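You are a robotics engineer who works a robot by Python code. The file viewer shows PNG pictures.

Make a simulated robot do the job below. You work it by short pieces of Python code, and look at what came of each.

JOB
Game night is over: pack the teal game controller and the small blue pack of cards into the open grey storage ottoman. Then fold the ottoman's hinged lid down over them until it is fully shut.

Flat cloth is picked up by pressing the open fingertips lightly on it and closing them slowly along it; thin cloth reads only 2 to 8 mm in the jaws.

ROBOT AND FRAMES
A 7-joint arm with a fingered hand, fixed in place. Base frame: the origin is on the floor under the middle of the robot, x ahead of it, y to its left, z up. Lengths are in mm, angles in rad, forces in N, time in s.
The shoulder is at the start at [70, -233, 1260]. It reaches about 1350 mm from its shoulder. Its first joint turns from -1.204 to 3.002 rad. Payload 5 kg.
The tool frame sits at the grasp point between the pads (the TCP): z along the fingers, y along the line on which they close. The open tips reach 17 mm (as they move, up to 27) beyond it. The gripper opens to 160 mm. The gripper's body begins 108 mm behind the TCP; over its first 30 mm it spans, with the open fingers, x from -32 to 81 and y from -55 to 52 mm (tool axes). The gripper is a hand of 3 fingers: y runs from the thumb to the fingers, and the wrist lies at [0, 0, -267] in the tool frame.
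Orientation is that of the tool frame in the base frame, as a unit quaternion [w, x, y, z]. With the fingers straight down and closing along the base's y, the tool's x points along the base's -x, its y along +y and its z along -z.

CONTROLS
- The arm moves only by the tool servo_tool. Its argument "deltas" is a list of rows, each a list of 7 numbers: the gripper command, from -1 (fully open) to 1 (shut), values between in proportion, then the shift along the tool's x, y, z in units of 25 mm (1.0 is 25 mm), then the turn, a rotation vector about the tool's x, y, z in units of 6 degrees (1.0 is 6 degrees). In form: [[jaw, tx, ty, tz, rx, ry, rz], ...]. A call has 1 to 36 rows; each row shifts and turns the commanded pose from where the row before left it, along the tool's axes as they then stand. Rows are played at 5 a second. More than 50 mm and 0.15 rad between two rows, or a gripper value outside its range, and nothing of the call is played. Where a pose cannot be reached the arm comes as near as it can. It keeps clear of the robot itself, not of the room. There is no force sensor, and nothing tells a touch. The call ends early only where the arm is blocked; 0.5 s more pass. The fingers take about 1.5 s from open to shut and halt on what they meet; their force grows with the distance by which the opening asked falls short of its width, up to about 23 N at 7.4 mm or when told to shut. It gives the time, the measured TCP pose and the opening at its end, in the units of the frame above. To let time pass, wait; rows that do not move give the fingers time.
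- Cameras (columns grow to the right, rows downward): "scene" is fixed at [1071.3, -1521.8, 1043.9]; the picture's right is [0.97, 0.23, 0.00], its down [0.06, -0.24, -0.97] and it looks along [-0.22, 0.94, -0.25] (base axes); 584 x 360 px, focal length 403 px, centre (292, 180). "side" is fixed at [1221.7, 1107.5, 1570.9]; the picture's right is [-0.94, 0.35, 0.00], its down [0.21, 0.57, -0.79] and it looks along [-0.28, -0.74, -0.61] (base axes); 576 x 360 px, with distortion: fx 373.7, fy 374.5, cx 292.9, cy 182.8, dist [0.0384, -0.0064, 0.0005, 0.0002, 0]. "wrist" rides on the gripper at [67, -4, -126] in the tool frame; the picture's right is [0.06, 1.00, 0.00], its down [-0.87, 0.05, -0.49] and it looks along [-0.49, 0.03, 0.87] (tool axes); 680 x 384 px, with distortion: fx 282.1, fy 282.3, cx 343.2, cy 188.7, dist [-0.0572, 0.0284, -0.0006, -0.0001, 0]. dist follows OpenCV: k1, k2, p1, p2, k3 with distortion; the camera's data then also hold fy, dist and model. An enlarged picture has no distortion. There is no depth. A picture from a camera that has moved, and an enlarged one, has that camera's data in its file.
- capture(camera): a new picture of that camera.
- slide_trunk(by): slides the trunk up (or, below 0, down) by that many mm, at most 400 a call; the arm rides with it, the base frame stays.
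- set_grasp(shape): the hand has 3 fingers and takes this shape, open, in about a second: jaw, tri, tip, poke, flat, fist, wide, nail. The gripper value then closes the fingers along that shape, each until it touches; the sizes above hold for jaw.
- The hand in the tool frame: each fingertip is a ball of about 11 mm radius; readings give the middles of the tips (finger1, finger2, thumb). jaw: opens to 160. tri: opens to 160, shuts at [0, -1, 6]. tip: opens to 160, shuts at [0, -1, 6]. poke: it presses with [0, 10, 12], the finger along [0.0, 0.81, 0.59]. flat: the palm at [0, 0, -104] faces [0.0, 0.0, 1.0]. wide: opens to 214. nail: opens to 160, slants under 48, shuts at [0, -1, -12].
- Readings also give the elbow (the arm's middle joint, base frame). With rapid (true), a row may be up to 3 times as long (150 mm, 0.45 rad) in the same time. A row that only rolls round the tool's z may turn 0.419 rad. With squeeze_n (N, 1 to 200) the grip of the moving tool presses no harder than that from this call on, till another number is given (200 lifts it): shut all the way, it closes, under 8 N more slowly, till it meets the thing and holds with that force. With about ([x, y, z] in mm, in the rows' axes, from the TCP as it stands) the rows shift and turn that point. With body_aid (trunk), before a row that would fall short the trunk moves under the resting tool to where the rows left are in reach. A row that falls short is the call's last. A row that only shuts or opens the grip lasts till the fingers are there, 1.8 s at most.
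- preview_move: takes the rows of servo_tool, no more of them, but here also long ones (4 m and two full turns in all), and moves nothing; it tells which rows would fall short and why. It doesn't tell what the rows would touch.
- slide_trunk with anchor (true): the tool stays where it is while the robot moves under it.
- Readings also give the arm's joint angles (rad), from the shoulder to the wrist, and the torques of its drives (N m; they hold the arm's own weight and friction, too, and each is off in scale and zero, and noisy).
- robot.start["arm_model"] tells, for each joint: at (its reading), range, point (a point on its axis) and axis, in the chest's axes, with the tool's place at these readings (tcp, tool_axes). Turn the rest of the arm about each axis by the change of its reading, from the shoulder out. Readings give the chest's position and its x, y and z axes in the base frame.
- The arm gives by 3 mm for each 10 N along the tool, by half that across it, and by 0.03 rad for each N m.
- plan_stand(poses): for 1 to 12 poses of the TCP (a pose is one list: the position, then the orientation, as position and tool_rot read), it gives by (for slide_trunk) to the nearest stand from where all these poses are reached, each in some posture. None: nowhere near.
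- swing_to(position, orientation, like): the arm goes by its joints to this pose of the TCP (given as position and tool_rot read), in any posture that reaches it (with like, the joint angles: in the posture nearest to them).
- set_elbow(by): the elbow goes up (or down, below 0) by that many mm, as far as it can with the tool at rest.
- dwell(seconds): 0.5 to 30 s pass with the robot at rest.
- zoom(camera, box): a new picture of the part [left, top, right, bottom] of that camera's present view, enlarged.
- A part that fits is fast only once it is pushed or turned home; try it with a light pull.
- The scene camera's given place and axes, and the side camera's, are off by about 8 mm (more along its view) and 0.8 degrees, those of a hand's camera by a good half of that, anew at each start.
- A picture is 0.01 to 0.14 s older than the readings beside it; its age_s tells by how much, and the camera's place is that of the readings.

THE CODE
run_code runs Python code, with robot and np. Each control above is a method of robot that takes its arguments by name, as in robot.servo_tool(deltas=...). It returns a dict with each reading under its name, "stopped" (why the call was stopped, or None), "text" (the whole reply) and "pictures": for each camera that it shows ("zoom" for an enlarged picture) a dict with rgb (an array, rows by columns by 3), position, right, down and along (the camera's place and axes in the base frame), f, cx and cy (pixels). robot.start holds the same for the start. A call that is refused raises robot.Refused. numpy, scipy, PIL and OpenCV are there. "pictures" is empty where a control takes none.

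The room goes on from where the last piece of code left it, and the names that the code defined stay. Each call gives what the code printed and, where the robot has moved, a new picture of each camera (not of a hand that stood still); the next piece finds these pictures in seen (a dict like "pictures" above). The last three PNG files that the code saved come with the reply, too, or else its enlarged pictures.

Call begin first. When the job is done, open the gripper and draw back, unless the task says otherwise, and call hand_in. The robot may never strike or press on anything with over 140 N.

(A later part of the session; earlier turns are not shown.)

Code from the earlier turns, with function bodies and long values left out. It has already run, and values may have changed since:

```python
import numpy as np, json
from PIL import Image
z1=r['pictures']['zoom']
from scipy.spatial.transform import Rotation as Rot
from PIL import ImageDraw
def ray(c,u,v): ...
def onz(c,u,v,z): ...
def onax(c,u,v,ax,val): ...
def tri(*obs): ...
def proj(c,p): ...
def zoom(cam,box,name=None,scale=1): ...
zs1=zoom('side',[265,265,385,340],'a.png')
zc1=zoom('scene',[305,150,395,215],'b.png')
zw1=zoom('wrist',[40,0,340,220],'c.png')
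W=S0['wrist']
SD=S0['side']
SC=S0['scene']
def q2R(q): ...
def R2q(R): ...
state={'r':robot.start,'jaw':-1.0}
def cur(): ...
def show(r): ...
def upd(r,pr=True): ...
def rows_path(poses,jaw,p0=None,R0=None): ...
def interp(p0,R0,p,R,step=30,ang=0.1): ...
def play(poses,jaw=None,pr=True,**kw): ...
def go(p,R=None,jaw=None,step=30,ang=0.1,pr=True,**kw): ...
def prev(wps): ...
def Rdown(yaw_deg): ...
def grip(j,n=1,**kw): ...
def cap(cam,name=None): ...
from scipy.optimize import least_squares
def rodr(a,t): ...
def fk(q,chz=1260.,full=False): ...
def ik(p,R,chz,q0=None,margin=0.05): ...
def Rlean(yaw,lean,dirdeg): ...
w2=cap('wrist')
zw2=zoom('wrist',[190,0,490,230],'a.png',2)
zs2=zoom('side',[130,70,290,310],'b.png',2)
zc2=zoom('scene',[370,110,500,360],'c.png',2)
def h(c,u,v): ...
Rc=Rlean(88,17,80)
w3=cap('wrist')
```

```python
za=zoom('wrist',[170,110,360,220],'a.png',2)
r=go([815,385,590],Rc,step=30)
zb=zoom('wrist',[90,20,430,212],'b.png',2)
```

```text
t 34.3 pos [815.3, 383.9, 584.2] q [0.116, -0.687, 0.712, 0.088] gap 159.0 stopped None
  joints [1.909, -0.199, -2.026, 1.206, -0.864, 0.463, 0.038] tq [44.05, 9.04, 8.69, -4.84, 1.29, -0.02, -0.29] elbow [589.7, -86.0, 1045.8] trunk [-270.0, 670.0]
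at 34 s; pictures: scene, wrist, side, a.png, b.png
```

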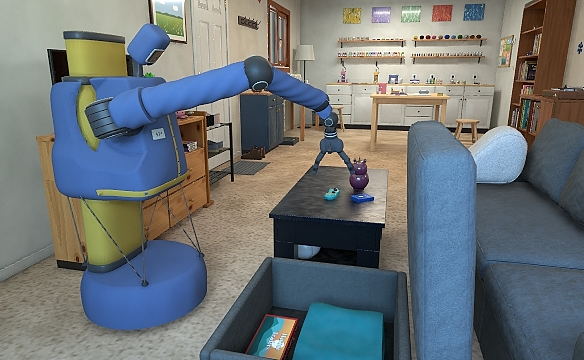

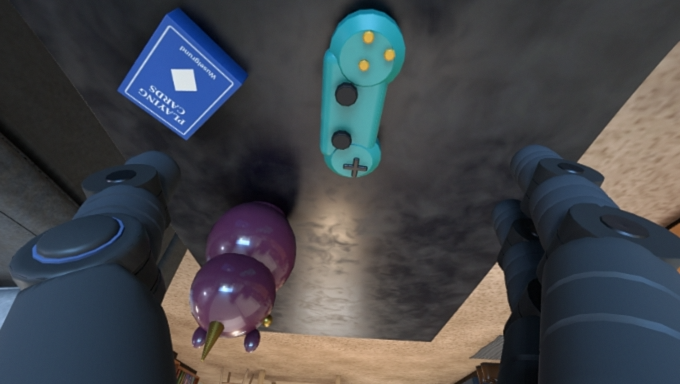

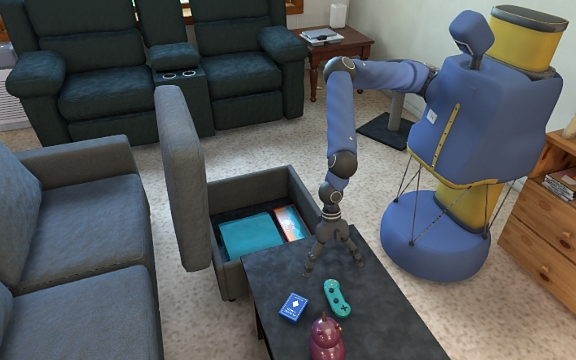

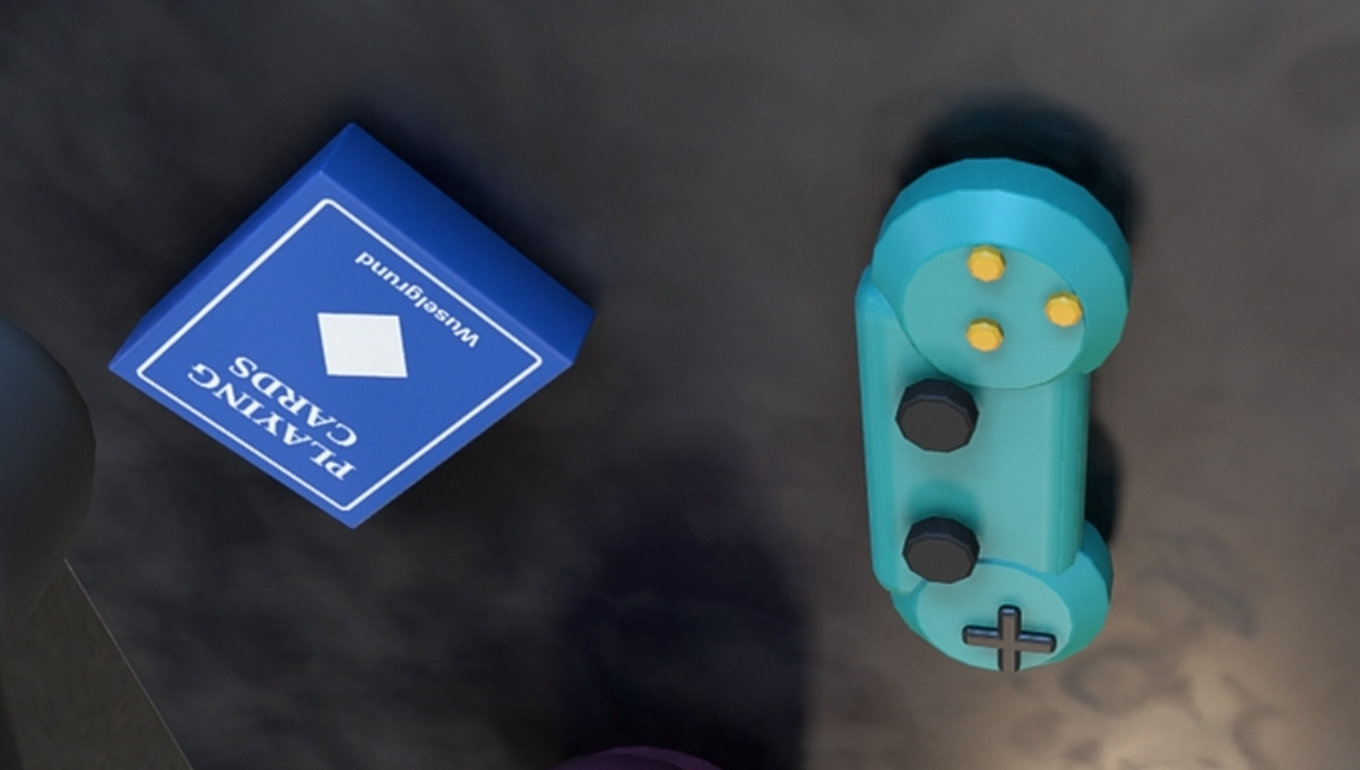

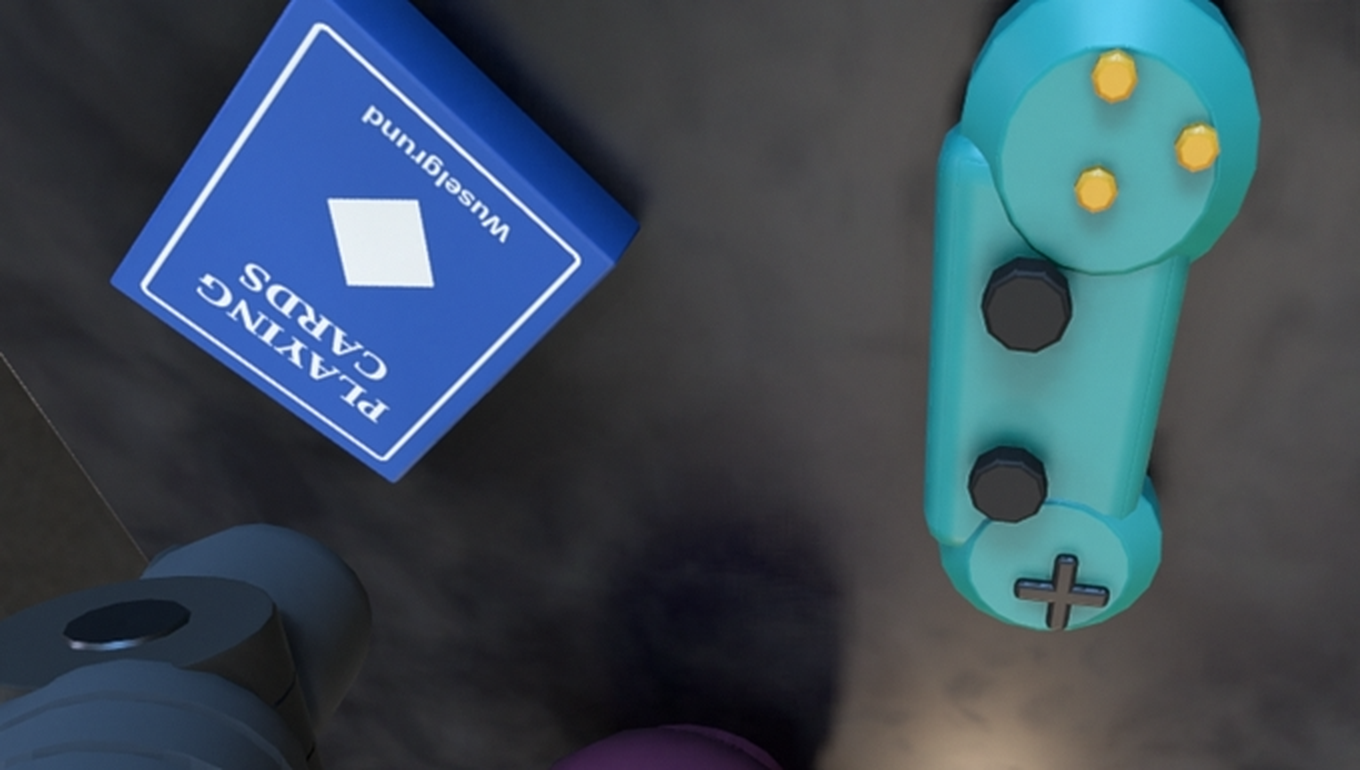

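```python
F={'dpad':((1009,640),(1062,594),(335,129),(380,206)),'stick1':((936,418),(1026,309),(255,136),(319,120)),'stick2':((941,553),(1008,488),(299,142),(341,168)),
'btn':((984,337),(1095,192),(235,122),(321,94)),
'cardA':((110,367),(111,281),(224,304),(66,228)),'cardB':((354,528),(395,483),(275,273),(147,268)),'cardC':((573,362),(614,264),(235,213),(210,168)),'dia1':((318,313),(328,199),None,None),'dia2':((408,377),(434,287),None,None)}
for k,(a,b,c,d) in F.items():
    print(k,tri(h(za,*a),h(zb,*b)), tri(h(za,*a),h(zb,*b),(z1,*c)) if c else '', tri(h(za,*a),h(zb,*b),(zs1,*d)) if d else '')
print('card bottom',tri(h(za,595,315),h(zb,639,228)))
print(tri(h(za,323,170),(z1,182,244),(zs1,130,131)))
for z in (465,468):
    print([onz(*h(za,*uv),z) for uv in ((110,367),(354,528),(573,362),(323,170))])
print('ctrl sides',[onz(*h(zb,*uv),462) for uv in ((938,170),(925,510),(1188,270),(1145,480))])
print(state['r']['chest position'],state['r']['chest axes'])
```

```text
dpad (array([805.699, 461.75 , 490.152]), array([0.673, 0.673])) (array([807.182, 473.028, 480.021]), array([0.871, 2.572, 1.76 ])) (array([805.771, 477.45 , 475.402]), array([2.927, 2.46 , 2.794]))
stick1 (array([816.399, 387.609, 491.832]), array([0.386, 0.386])) (array([817.88 , 394.176, 484.369]), array([0.45 , 2.723, 2.307])) (array([816.571, 398.324, 477.971]), array([3.227, 3.363, 3.854]))
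stick2 (array([819.044, 428.958, 493.085]), array([0.559, 0.559])) (array([821.332, 439.741, 482.276]), array([0.845, 2.935, 2.209])) (array([819.578, 442.042, 479.245]), array([2.835, 2.762, 3.338]))
btn (array([804.683, 366.115, 489.118]), array([0.463, 0.463])) (array([805.68 , 371.524, 483.011]), array([0.093, 3.058, 3.014])) (array([804.186, 375.719, 474.979]), array([3.514, 3.85 , 3.983]))
cardA (array([1009.444,  397.004,  479.189]), array([0.412, 0.412])) (array([1017.025,  404.949,  470.295]), array([0.477, 3.273, 3.046])) (array([1016.482,  407.137,  467.474]), array([2.653, 5.348, 7.318]))
cardB (array([967.082, 444.905, 480.803]), array([0.413, 0.413])) (array([974.417, 454.954, 470.406]), array([0.987, 1.94 , 1.245])) (array([974.296, 458.112, 467.646]), array([2.247, 3.914, 5.397]))
cardC (array([900.134, 387.978, 479.656]), array([0.107, 0.107])) (array([905.849, 396.574, 468.615]), array([1.062, 2.842, 2.027])) (array([903.921, 398.657, 465.975]), array([2.725, 4.434, 5.905]))
dia1 (array([954.298, 377.286, 479.696]), array([0.275, 0.275]))  
dia2 (array([938.889, 394.147, 480.685]), array([0.125, 0.125]))  
card bottom (array([899.871, 387.853, 463.239]), array([0.083, 0.083]))
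(array([945.884, 350.066, 466.456]), array([3.596, 1.325, 4.916]))
[array([1022.007,  410.407,  465.   ]), array([978.966, 462.2  , 465.   ]), array([907.448, 401.046, 465.   ]), array([950.096, 349.55 , 465.   ])]
[array([1019.462,  407.646,  468.   ]), array([976.806, 458.977, 468.   ]), array([905.927, 398.369, 468.   ]), array([948.194, 347.333, 468.   ])]
ctrl sides [array([836.239, 373.793, 462.   ]), array([842.22 , 459.559, 462.   ]), array([783.428, 392.417, 462.   ]), array([786.858, 446.945, 462.   ])]
[3.8, 0.3, 879.1] [[1.0, 0.0001, -0.0051], [-0.0001, 1.0, 0.0002], [0.0051, -0.0002, 1.0]]
at 34 s; pictures: none, as the robot has not moved
```

```python
r=go([850,330,600],Rlean(30,18,40),step=30)
zc=zoom('wrist',[200,0,560,203],'a.png',2)
```

```text
t 37.1 pos [849.7, 329.7, 603.3] q [0.142, -0.255, 0.954, 0.068] gap 159.0 stopped None
  joints [1.862, -0.113, -1.873, 1.281, -1.086, 0.157, 0.935] tq [44.63, 7.02, 9.28, -3.73, 1.05, -0.26, -0.17] elbow [602.1, -135.2, 1028.0] trunk [-270.0, 670.0]
at 37 s; pictures: scene, wrist, side, a.png
```

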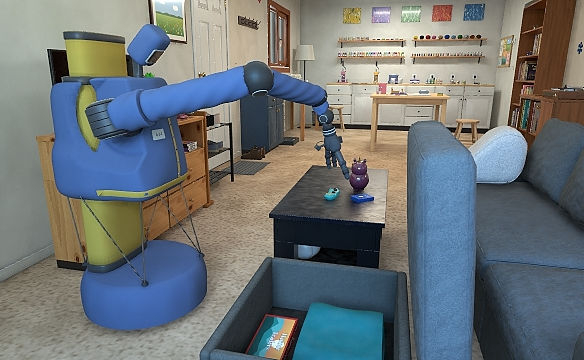

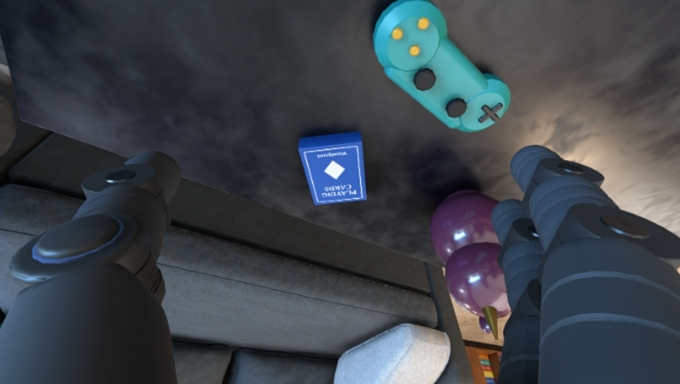

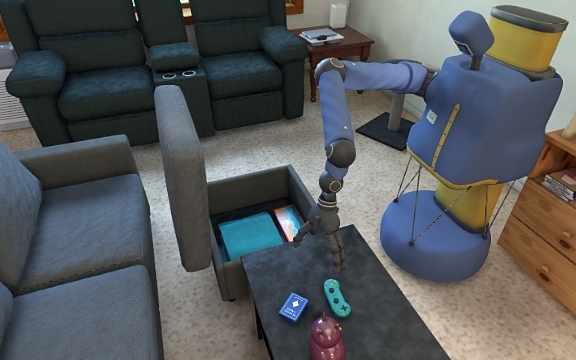

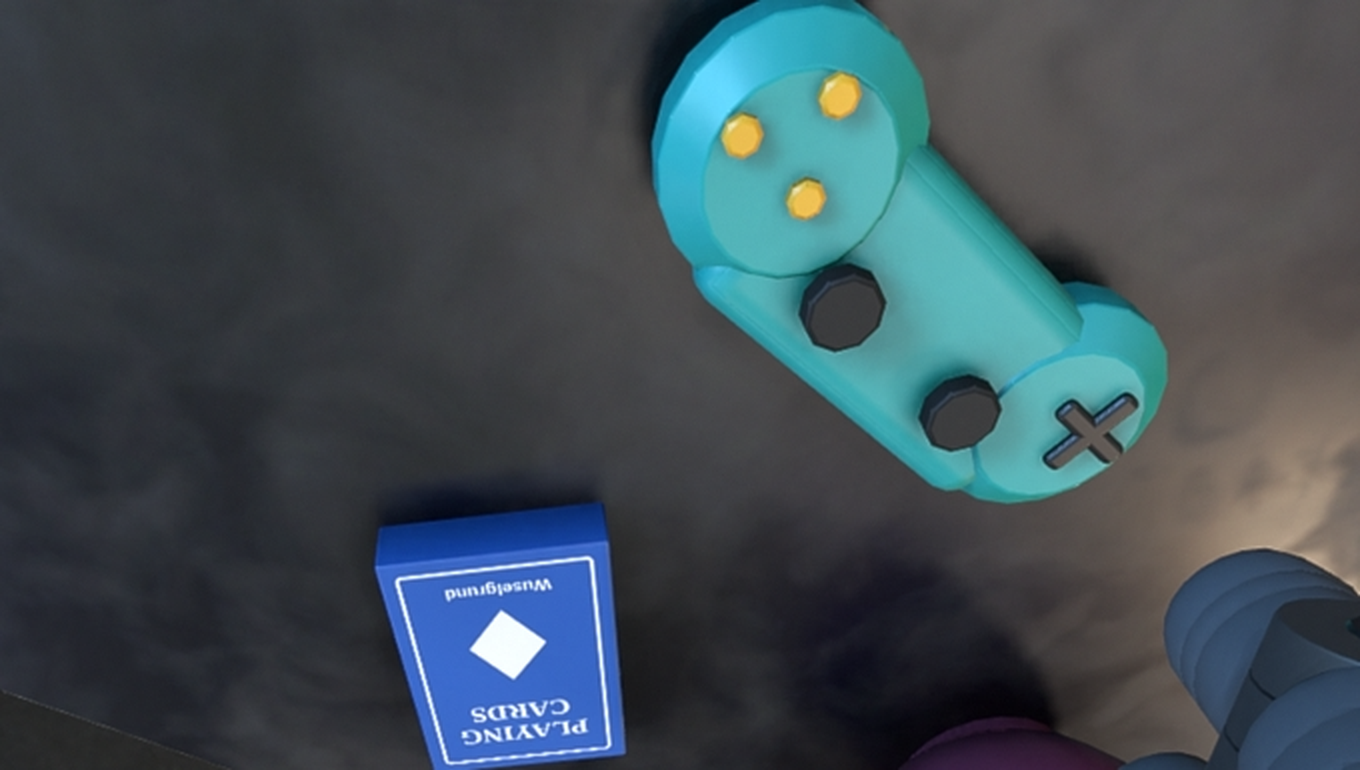

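```python
def camof(c):
    p=np.array(c['position'])
    if np.linalg.norm(p-SD['position'])<1: return 1
    if np.linalg.norm(p-SC['position'])<1: return 2
    return 0
def corr(c,X,extra=None):
    i=camof(c); d=X[6*i:6*i+6].copy()
    if extra is not None: d=d+extra
    Rm=np.array([c['right'],c['down'],c['along']]).T
    R2=Rm@Rot.from_rotvec(d[3:]/1000).as_matrix()
    o=dict(c); o['position']=np.array(c['position'])+Rm@d[:3]; o['right'],o['down'],o['along']=R2.T
    return o
OBS={
'dpad':[h(za,1009,640),h(zb,1062,594),h(zc,1092,432),(z1,335,129),(zs1,380,206),(zc1,202,212)],
'stick1':[h(za,936,418),h(zb,1026,309),h(zc,841,311),(z1,255,136),(zs1,319,120),(zc1,201,232)],
'stick2':[h(za,941,553),h(zb,1008,488),h(zc,962,416),(z1,299,142),(zs1,341,168),(zc1,211,219)],
'btn':[h(za,984,337),h(zb,1095,192),h(zc,806,200),(z1,235,122),(zs1,321,94),(zc1,183,241)],
'btn2':[h(za,986,265),h(zb,1114,78),h(zc,741,136),(z1,216,119),(zs1,312,74),(zc1,177,247)],
'btn3':[h(za,1064,311),h(zb,1197,149),h(zc,840,96),(z1,230,104),(zs1,337,79),(zc1,163,243)],
'cardA':[h(za,110,367),h(zb,111,281),(z1,224,304),(zs1,66,228),(zc1,426,260)],
'cardB':[h(za,354,528),h(zb,395,483),h(zc,626,755),(z1,275,273),(zs1,147,268),(zc1,381,241)],
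'cardC':[h(za,573,362),h(zb,614,264),h(zc,608,541),(zs1,210,168),(zc1,297,254)],
'cardD':[h(za,323,170),h(zc,376,567),(zs1,130,131),(zc1,339,273)],
'cardCb':[h(za,595,315),h(zb,639,228),h(zc,602,503),(zc1,297,274)],
'cardDb':[h(za,352,123),h(zc,380,528),(zc1,339,294)],
'dia1':[h(za,318,313),h(zb,328,199),h(zc,470,648)],
'dia2':[h(za,408,377),h(zb,434,287),h(zc,546,642)],
'horn':[(z1,456,318),(zs1,282,225),(zc1,346,38),(w3,229,302)],
'tab1':[(zw1,572,28),h(zs2,1004,461),h(zc2,262,298)],
'tab2':[h(zw2,1104,629),(zw1,565,347),h(zs2,665,555),h(zc2,595,328)],
'g1':[h(zw2,497,145),(zw1,308,127),h(zs2,765,416)],
'g2':[h(zw2,811,165),(zw1,452,135),h(zc2,344,601)],
'g3':[h(zw2,829,4),(zw1,447,65),h(zc2,253,589)],
'g4':[(zw1,293,57),h(zs2,825,401)],
}
def BA(OBS):
    names=list(OBS); P0=np.array([tri(*OBS[k])[0] for k in names])
    views={}
    for k in names:
        for c,u,v in OBS[k]:
            if camof(c)==0: views.setdefault(tuple(np.round(c['position'],0)),len(views))
    nv=len(views)
    sig=np.array([3,3,4,6,6,6]+[6,6,10,10,10,10]*2,float)
    def f(x):
        X=x[:18];E=x[18:18+6*nv].reshape(-1,6);P=x[18+6*nv:].reshape(-1,3);res=[X/sig,(E/np.array([.5,.5,.5,1.5,1.5,1.5])).ravel()]
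        for k,p in zip(names,P):
            for c,u,v in OBS[k]:
                e=E[views[tuple(np.round(c['position'],0))]] if camof(c)==0 else None
                res.append((proj(corr(c,X,e),p)-[u,v])/1.0)
        return np.concatenate(res)
    s=least_squares(f,np.r_[np.zeros(18+6*nv),P0.ravel()],loss='soft_l1')
    P=s.x[18+6*nv:].reshape(-1,3)
    C=np.linalg.inv(s.jac.T@s.jac); sd=np.sqrt(np.diag(C))[18+6*nv:].reshape(-1,3)
    print('cam',s.x[:18].reshape(3,6),'rms',np.sqrt(np.mean(s.fun**2)))
    for k,p,d in zip(names,P,sd): print(k,p,d)
    return s.x[:18],dict(zip(names,P))
XC,PP=BA(OBS)
```

```text
cam [[  0.905  -0.678   8.272   5.436  -1.989   3.183]
 [  0.628  -0.321   8.553   3.154  -3.278   2.213]
 [  1.637  -1.376  17.943  -2.376 -10.677  -3.616]] rms 0.473621735641824
dpad [806.067 470.212 478.288] [1.005 1.298 3.719]
stick1 [816.524 393.242 482.107] [0.91  1.12  3.719]
stick2 [819.422 435.887 482.5  ] [0.963 1.223 3.715]
btn [804.456 371.506 479.505] [0.883 1.06  3.723]
btn2 [802.625 352.511 479.232] [0.864 1.017 3.717]
btn3 [787.168 363.526 479.227] [0.869 1.04  3.73 ]
cardA [1012.873  403.076  467.602] [1.23  1.301 3.765]
cardB [970.837 452.641 468.144] [1.184 1.344 3.75 ]
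cardC [901.715 394.255 468.235] [1.015 1.16  3.738]
cardD [943.112 344.553 468.157] [1.073 1.158 3.742]
cardCb [902.311 394.993 449.629] [1.076 1.266 3.857]
cardDb [943.667 344.735 450.08 ] [1.148 1.222 3.807]
dia1 [956.682 383.071 468.319] [1.513 1.434 3.993]
dia2 [941.401 400.56  468.981] [1.563 1.629 4.097]
horn [923.908 550.948 631.876] [1.321 1.37  3.597]
tab1 [574.963 102.224 450.452] [1.421 1.683 4.679]
tab2 [1070.426   99.529  446.742] [1.875 1.981 4.26 ]
g1 [ 764.816 -462.611  126.697] [2.661 3.567 8.255]
g2 [ 763.716 -164.482  127.251] [2.117 2.178 5.512]
g3 [ 635.817 -163.888  124.079] [2.064 2.108 5.61 ]
g4 [ 638.678 -457.694  131.205] [ 2.843  6.967 12.118]
at 37 s; pictures: none, as the robot has not moved
```

```python
def tips(r=None):
    r=r or state['r']; p=np.array(r['position']);R=q2R(r['tool_rot']); return np.array([p+R@np.array(t) for t in r['fingertips']])
def drawball(im,c,p,rad,col,s=1):
    d=p-c['position'];L=np.linalg.norm(d);d/=L;a=np.cross(d,[0,0,1.]);a/=np.linalg.norm(a);b=np.cross(d,a)
    pts=[tuple(s*(proj(c,p+rad*(np.cos(t)*a+np.sin(t)*b))+0.5)) for t in np.linspace(0,2*np.pi,40)]
    ImageDraw.Draw(im).line(pts,fill=col,width=1)
zt=zoom('wrist',[90,100,600,300])
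im=Image.fromarray(zt['rgb']).resize((zt['rgb'].shape[1]*2,zt['rgb'].shape[0]*2),Image.LANCZOS)
p,R=cur()
for t in ([15,90.5,6],[-15,90.5,6],[0,-91.5,5]):
    drawball(im,zt,p+R@np.array(t),11,(255,0,0),2); drawball(im,corr(zt,XC),p+R@np.array(t),11,(0,255,0),2)
im.save('a.png'); print(state['r']['fingertips'])
```

```text
[[15.4, 91.0, 7.1], [-15.3, 90.9, 6.3], [0.5, -91.7, 5.1]]
at 37 s; pictures: a.png
```

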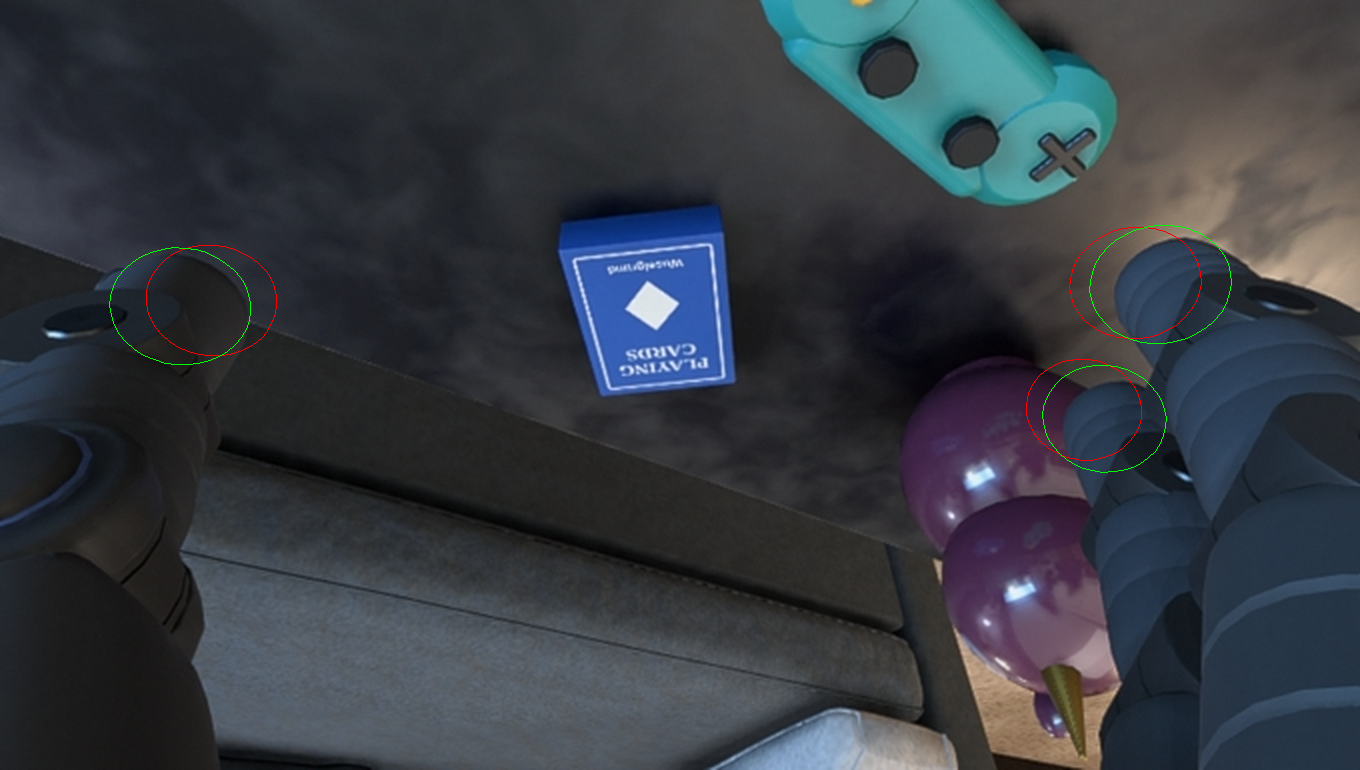

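```python
G=np.array([812.5,418,466.])
for lean in (10,11,12,13,14,15):
    print(lean,[round(float(ik(G,Rlean(86,lean,82),chz,margin=0.0)[1]),1) for chz in (950,880,820,760)])
Rc=Rlean(86,14,82)
go([812,400,560],Rc,jaw=-0.2,step=25)
for lean in (11,12,13,14):
    prev([(G+[0,-5,40],Rlean(86,lean,82)),(G,Rlean(86,lean,82))])
```

```text
10 [0.0, 0.0, 0.0, 0.0]
11 [0.0, 0.0, 0.0, 0.0]
12 [0.0, 0.0, 0.0, 0.0]
13 [0.0, 0.0, 0.0, 0.0]
14 [0.0, 0.0, 0.0, 0.0]
15 [0.0, 0.0, 0.0, 0.0]
t 39.6 pos [812.4, 400.4, 559.9] q [0.094, -0.678, 0.725, 0.078] gap 96.2 stopped None
  joints [1.883, -0.265, -2.049, 1.126, -0.901, 0.492, 0.051] tq [44.17, 9.35, 7.58, -6.13, 0.86, -0.07, -0.28] elbow [581.6, -54.1, 1024.3] trunk [-270.0, 670.0]
every row is in reach
fingertips at the last pose, as now bent (base frame): [[753.0, 408.0, 456.0], [755.0, 438.0, 462.0], [872.0, 414.0, 462.0]]
every row is in reach
fingertips at the last pose, as now bent (base frame): [[754.0, 408.0, 456.0], [755.0, 438.0, 462.0], [872.0, 415.0, 462.0]]
every row is in reach
fingertips at the last pose, as now bent (base frame): [[754.0, 409.0, 456.0], [755.0, 438.0, 462.0], [872.0, 415.0, 462.0]]
every row is in reach
fingertips at the last pose, as now bent (base frame): [[754.0, 409.0, 455.0], [755.0, 438.0, 463.0], [872.0, 415.0, 463.0]]
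at 40 s; pictures: scene, wrist, side
```

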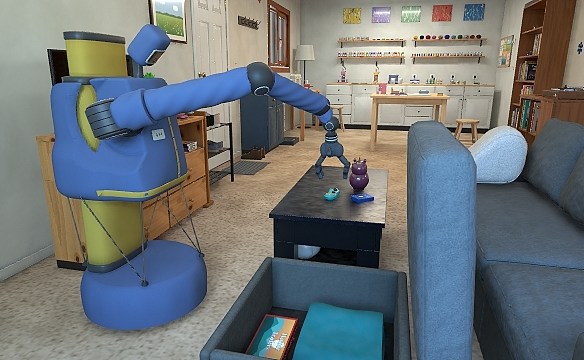

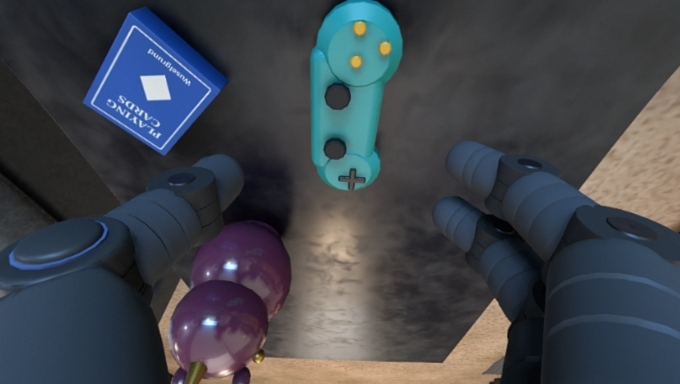

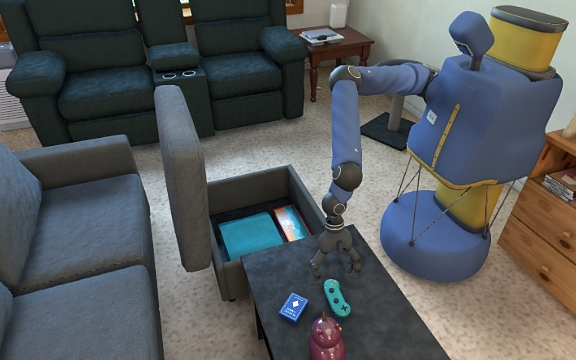

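```python
Rc=Rlean(86,11,84)
go([812.5,412,515],Rc,jaw=-0.07,step=20)
go([812.5,416,481],Rc,step=10)
print(tips())
zoom('scene',[300,150,380,210],'a.png',2);zoom('side',[290,255,380,325],'b.png',2)
```

```text
t 40.8 pos [813.2, 411.9, 516.4] q [0.074, -0.68, 0.727, 0.062] gap 85.2 stopped None
  joints [1.836, -0.337, -2.101, 1.035, -0.922, 0.515, 0.026] tq [44.78, 9.93, 7.93, -5.24, 0.98, -0.18, -0.02] elbow [577.0, -15.6, 995.3] trunk [-270.0, 670.0]
t 42.1 pos [811.1, 417.6, 477.9] q [0.073, -0.68, 0.727, 0.062] gap 85.2 stopped None
  joints [1.78, -0.353, -2.107, 1.0, -0.925, 0.48, 0.003] tq [43.86, 8.37, 6.75, -4.78, 0.77, -0.07, -0.13] elbow [576.0, -10.3, 964.3] trunk [-270.0, 670.0]
[[757.092 407.703 468.372]
 [759.97  437.718 474.737]
 [865.456 414.519 473.726]]
at 42 s; pictures: scene, wrist, side, a.png, b.png
```

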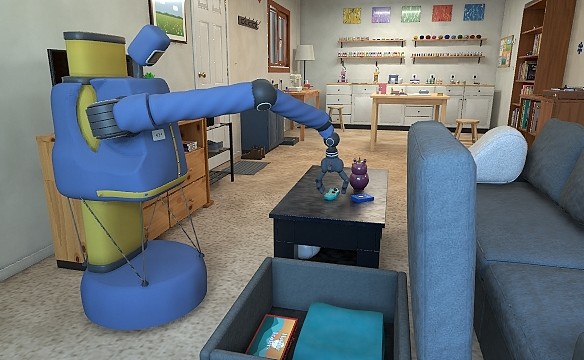

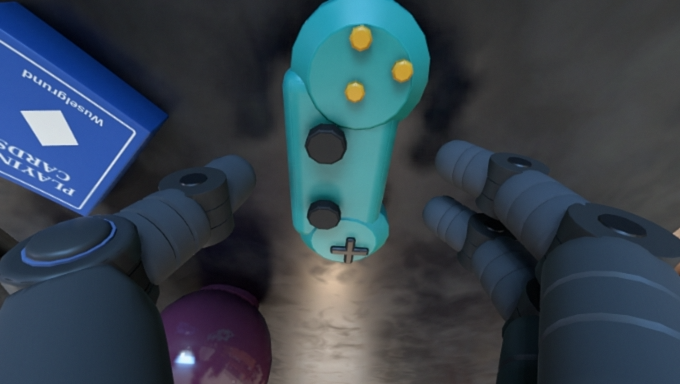

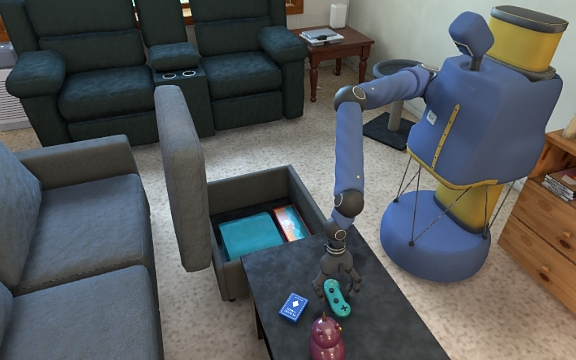

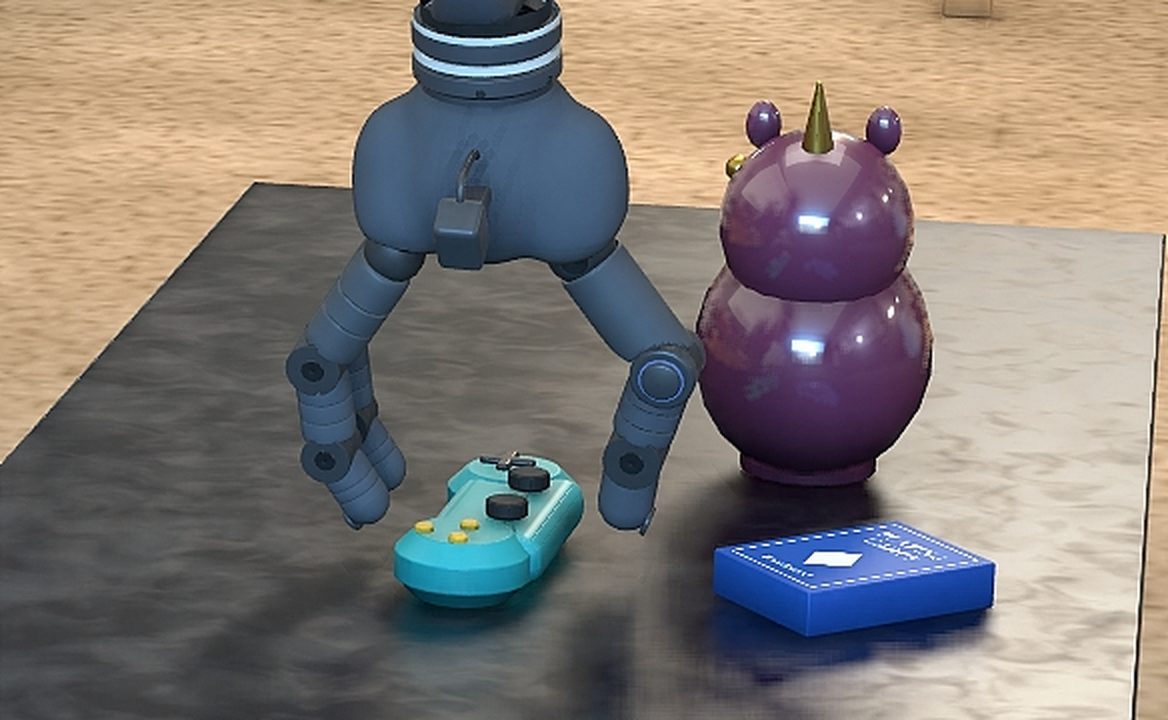

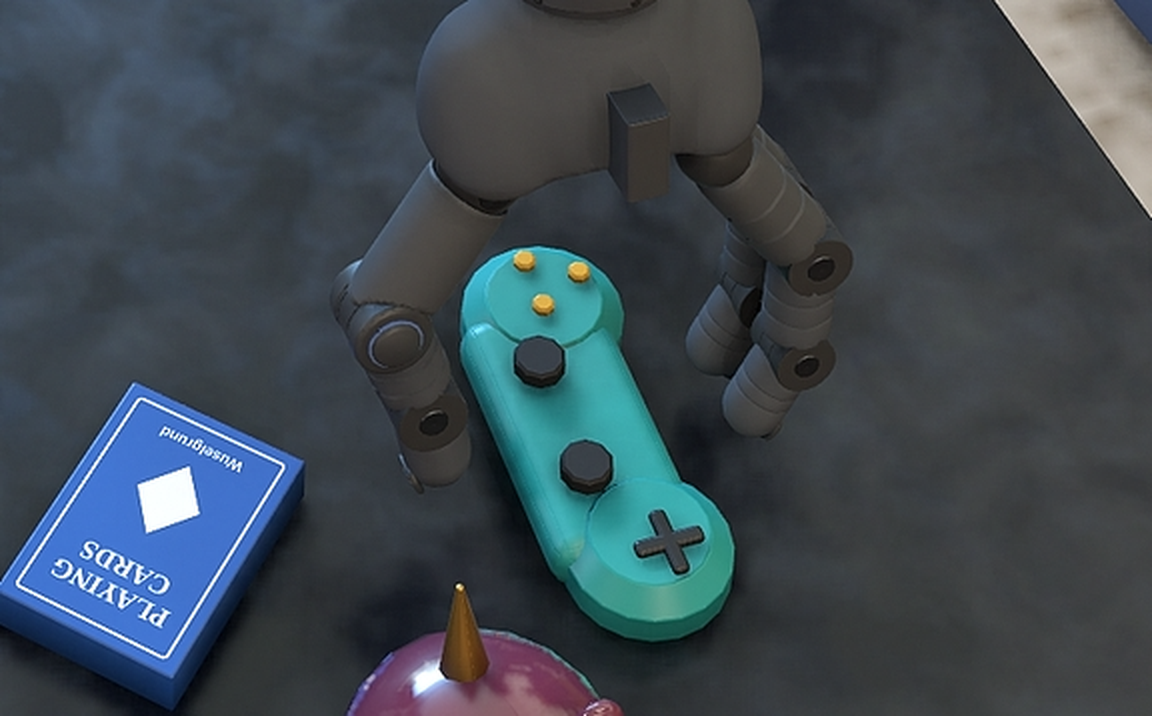

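```python
zsc=zoom('scene',[300,150,380,210]);zsd=zoom('side',[290,255,380,325]);w4=cap('wrist')
T=tips()
for t,uv,uv2 in zip(T,((367,502),(385,468),(624,506)),((712,347),(750,408),(443,460))):
    print(t,2*proj(corr(zsc,XC),t),uv,2*proj(corr(zsd,XC),t),uv2)
print(tri((corr(zsc,XC),312,253),(corr(zsd,XC),221.5,230)),tri((corr(zsc,XC),183.5,251),(corr(zsd,XC),356,173.5)),tri((corr(zsc,XC),192.5,234),(corr(zsd,XC),375,204)))
for k in ('btn','btn2','btn3','stick1','stick2','dpad','cardC'): print(k,proj(corr(w4,XC),PP[k]))
Image.fromarray(w4['rgb']).resize((1360,768),Image.LANCZOS).save('a.png')
```

```text
[757.092 407.703 468.372] [368.76  515.615] (367, 502) [713.457 364.663] (712, 347)
[759.97  437.718 474.737] [387.698 481.956] (385, 468) [748.897 426.082] (750, 408)
[865.456 414.519 473.726] [631.642 516.529] (624, 506) [429.506 467.851] (443, 460)
(array([861.773, 415.979, 477.737]), array([0.381, 0.381])) (array([756.87 , 405.272, 474.917]), array([0.131, 0.131])) (array([759.139, 435.64 , 481.402]), array([0.008, 0.008]))
btn [358.052  89.865]
btn2 [364.84   33.706]
btn3 [407.082  67.749]
stick1 [327.842 143.792]
stick2 [325.816 216.567]
dpad [351.273 251.659]
cardC [149.348 130.735]
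at 42 s; pictures: a.png
```

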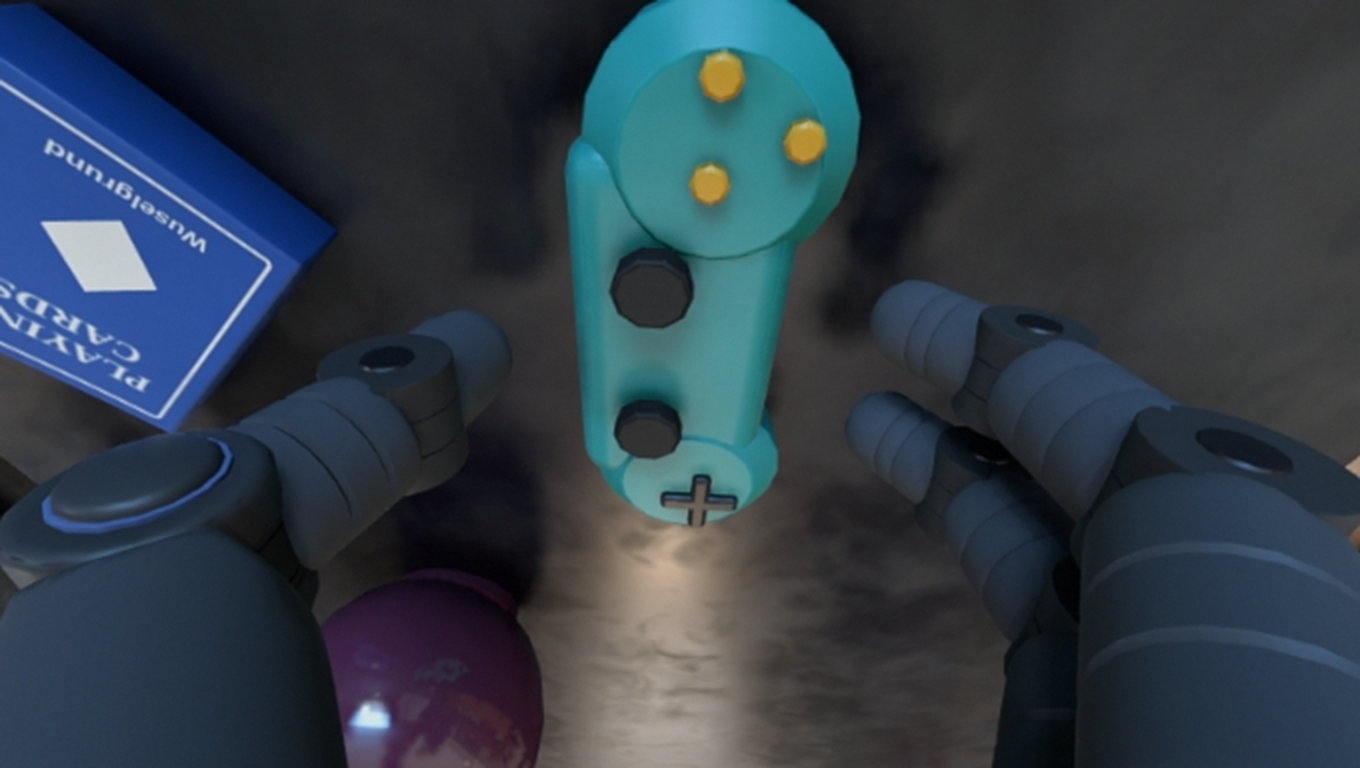

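```python
def rel(d,n=1,jaw=None,pr=True,**kw):
    p,R=cur(); return play([(p+np.array(d,float)*(i+1)/n,R) for i in range(n)],jaw,pr,**kw)
for i in range(3):
    r=rel([0.3,-0.3,-3],pr=False); print(r['position'],r['joint torques'],tips()[:,2],r['fingertips'])
zoom('scene',[310,170,360,210],'a.png',2)
```

```text
[811.3, 417.1, 475.9] [44.84, 6.4, 7.33, -4.8, 0.84, -0.22, -0.12] [466.28  472.69  471.801] [[15.0, 53.3, 6.3], [-15.8, 52.4, 5.8], [0.3, -54.4, 4.7]]
[810.8, 414.8, 474.4] [44.64, 7.16, 7.4, -4.55, 0.66, -0.2, -0.18] [464.78  471.19  470.301] [[15.0, 53.3, 6.3], [-15.8, 52.4, 5.8], [0.3, -54.4, 4.7]]
[812.1, 414.0, 471.2] [44.49, 6.47, 6.84, -4.93, 0.84, -0.14, -0.3] [461.58  467.99  467.101] [[15.0, 53.3, 6.3], [-15.8, 52.4, 5.8], [0.3, -54.4, 4.7]]
at 45 s; pictures: scene, wrist, side, a.png
```

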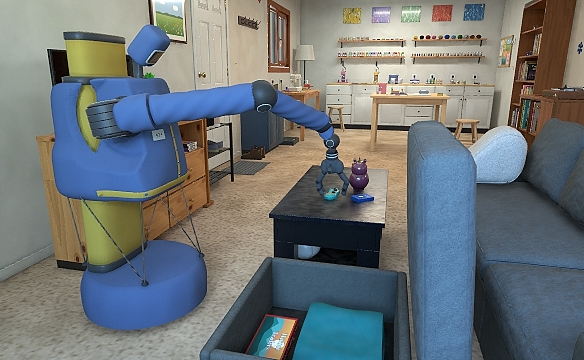

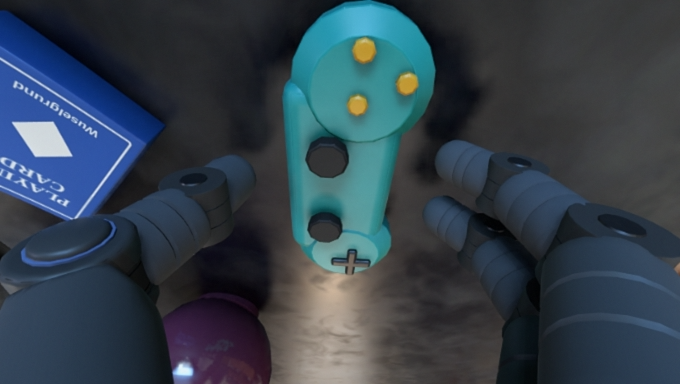

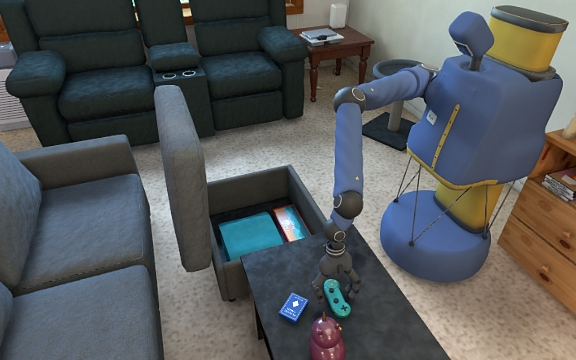

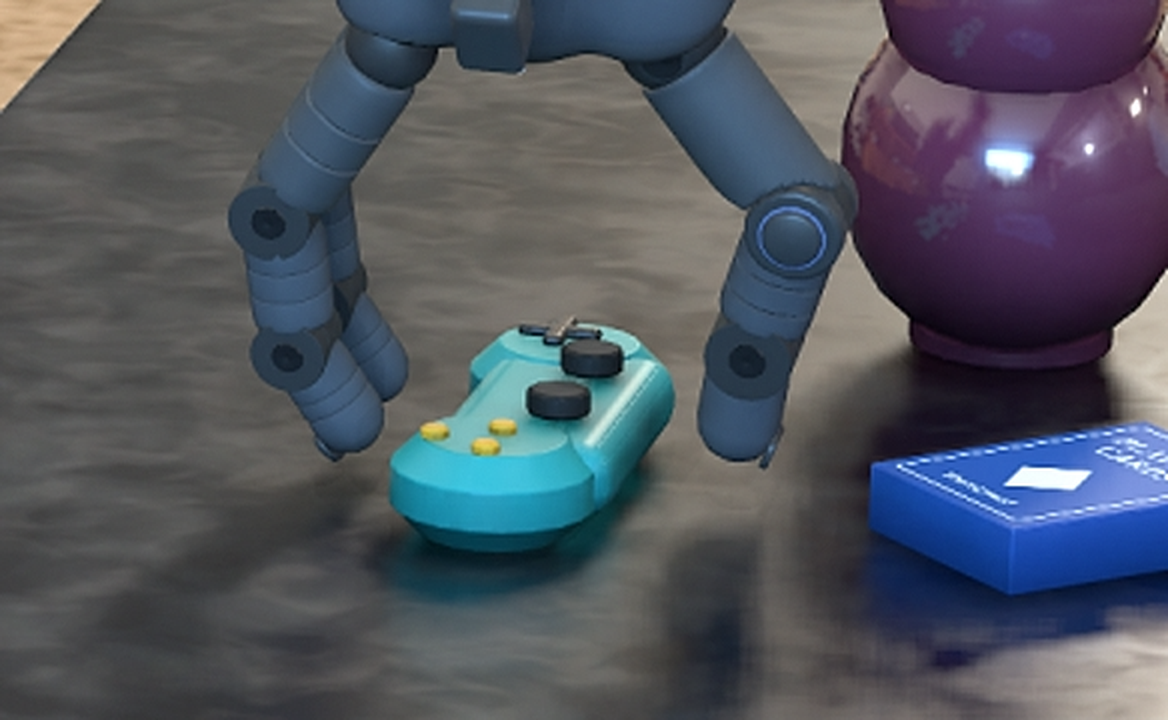

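```python
r=rel([0.3,1.0,-3],pr=False); print(r['position'],r['joint torques'],tips()[:,2])
grip(0.15); print(state['r']['fingertips'])
grip(1.0,squeeze_n=15); print(state['r']['fingertips'],tips())
grip(1.0,2)
zoom('scene',[310,170,360,210],'a.png',2)
```

```text
[813.5, 417.0, 468.6] [44.45, 7.5, 7.29, -4.91, 0.97, -0.17, -0.19] [458.98  465.39  464.501]
t 46.0 pos [813.6, 416.8, 468.9] q [0.074, -0.68, 0.727, 0.062] gap 67.7 stopped None
  joints [1.766, -0.353, -2.112, 0.995, -0.92, 0.473, -0.002] tq [43.56, 6.36, 7.34, -4.88, 0.8, -0.12, -0.26] elbow [577.5, -10.2, 956.5] trunk [-270.0, 670.0]
[[14.2, 44.7, 6.6], [-15.2, 44.2, 6.0], [0.2, -45.6, 4.5]]
t 47.5 pos [813.5, 416.9, 468.6] q [0.073, -0.68, 0.727, 0.062] gap 50.2 stopped None
  joints [1.766, -0.353, -2.112, 0.995, -0.92, 0.473, -0.002] tq [44.23, 7.0, 7.72, -4.98, 1.04, -0.26, -0.13] elbow [580.4, -9.3, 959.0] trunk [-270.0, 670.0]
[[14.9, 37.3, 5.3], [-15.2, 36.3, 6.0], [0.3, -36.5, 5.0]] [[775.439 405.83  460.219]
 [778.398 435.38  465.273]
 [850.005 415.086 463.968]]
t 48.0 pos [813.5, 416.9, 468.4] q [0.073, -0.68, 0.727, 0.062] gap 50.5 stopped None
  joints [1.766, -0.353, -2.112, 0.995, -0.92, 0.473, -0.002] tq [45.24, 6.46, 7.77, -5.05, 0.91, -0.22, -0.22] elbow [580.4, -9.3, 959.0] trunk [-270.0, 670.0]
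at 48 s; pictures: scene, wrist, side, a.png
```

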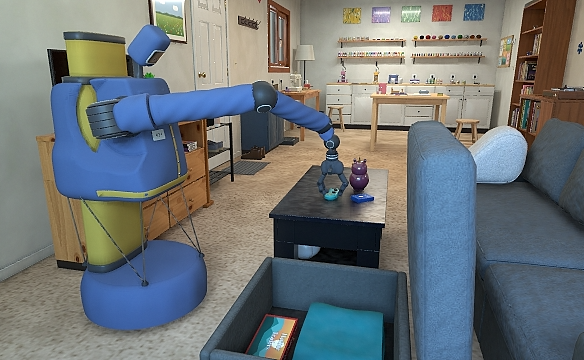

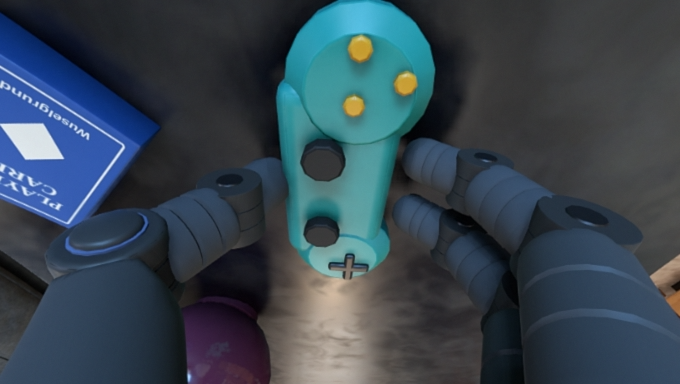

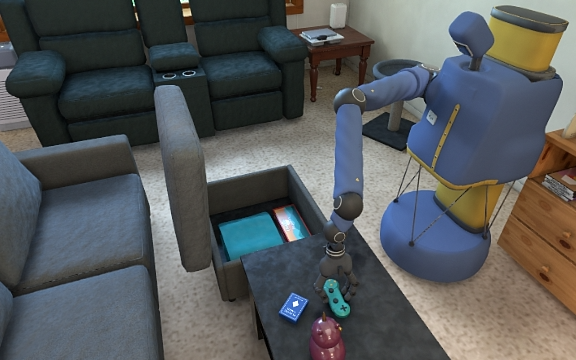

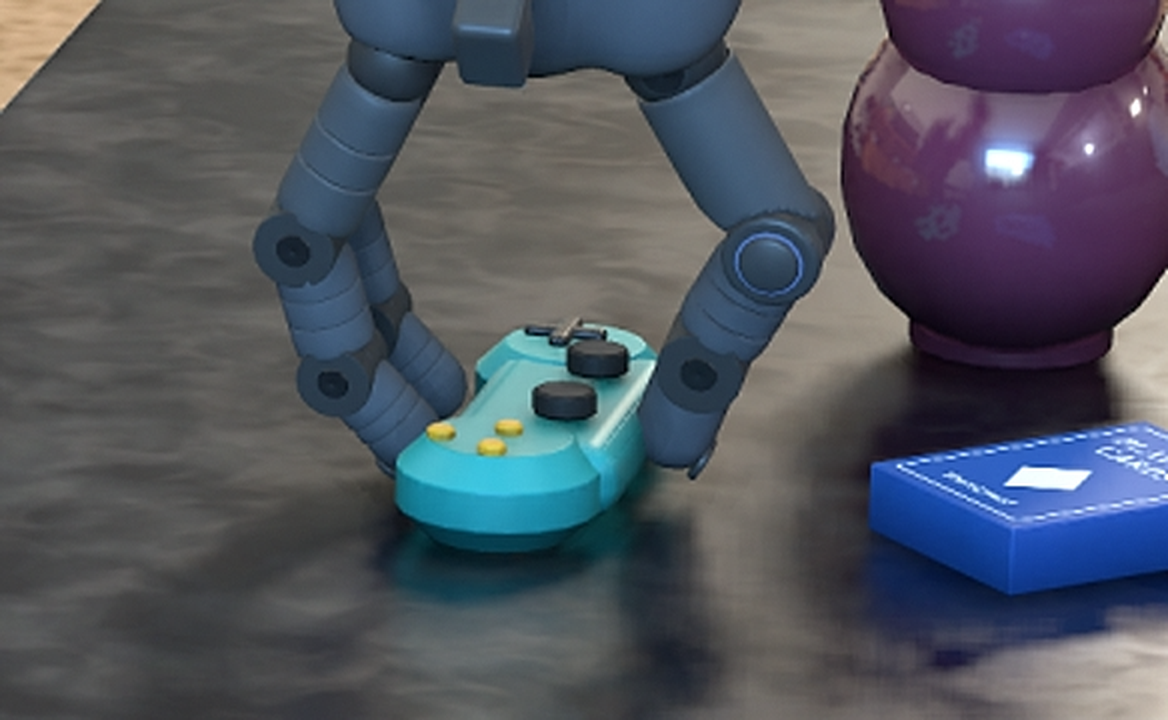

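```python
rel([0,-4,30],n=5)
robot.dwell(seconds=1)
print(state['r']['fingertips'])
zoom('scene',[310,165,360,205],'a.png',2)
```

```text
t 49.4 pos [812.3, 411.8, 496.1] q [0.069, -0.68, 0.727, 0.064] gap 50.5 stopped None
  joints [1.799, -0.342, -2.091, 1.009, -0.944, 0.497, -0.003] tq [45.23, 7.82, 7.34, -5.55, 0.88, -0.06, -0.16] elbow [578.3, -12.2, 975.3] trunk [-270.0, 670.0]
[[14.9, 37.3, 5.3], [-15.2, 36.3, 6.0], [0.3, -36.5, 5.0]]
at 50 s; pictures: scene, wrist, side, a.png
```

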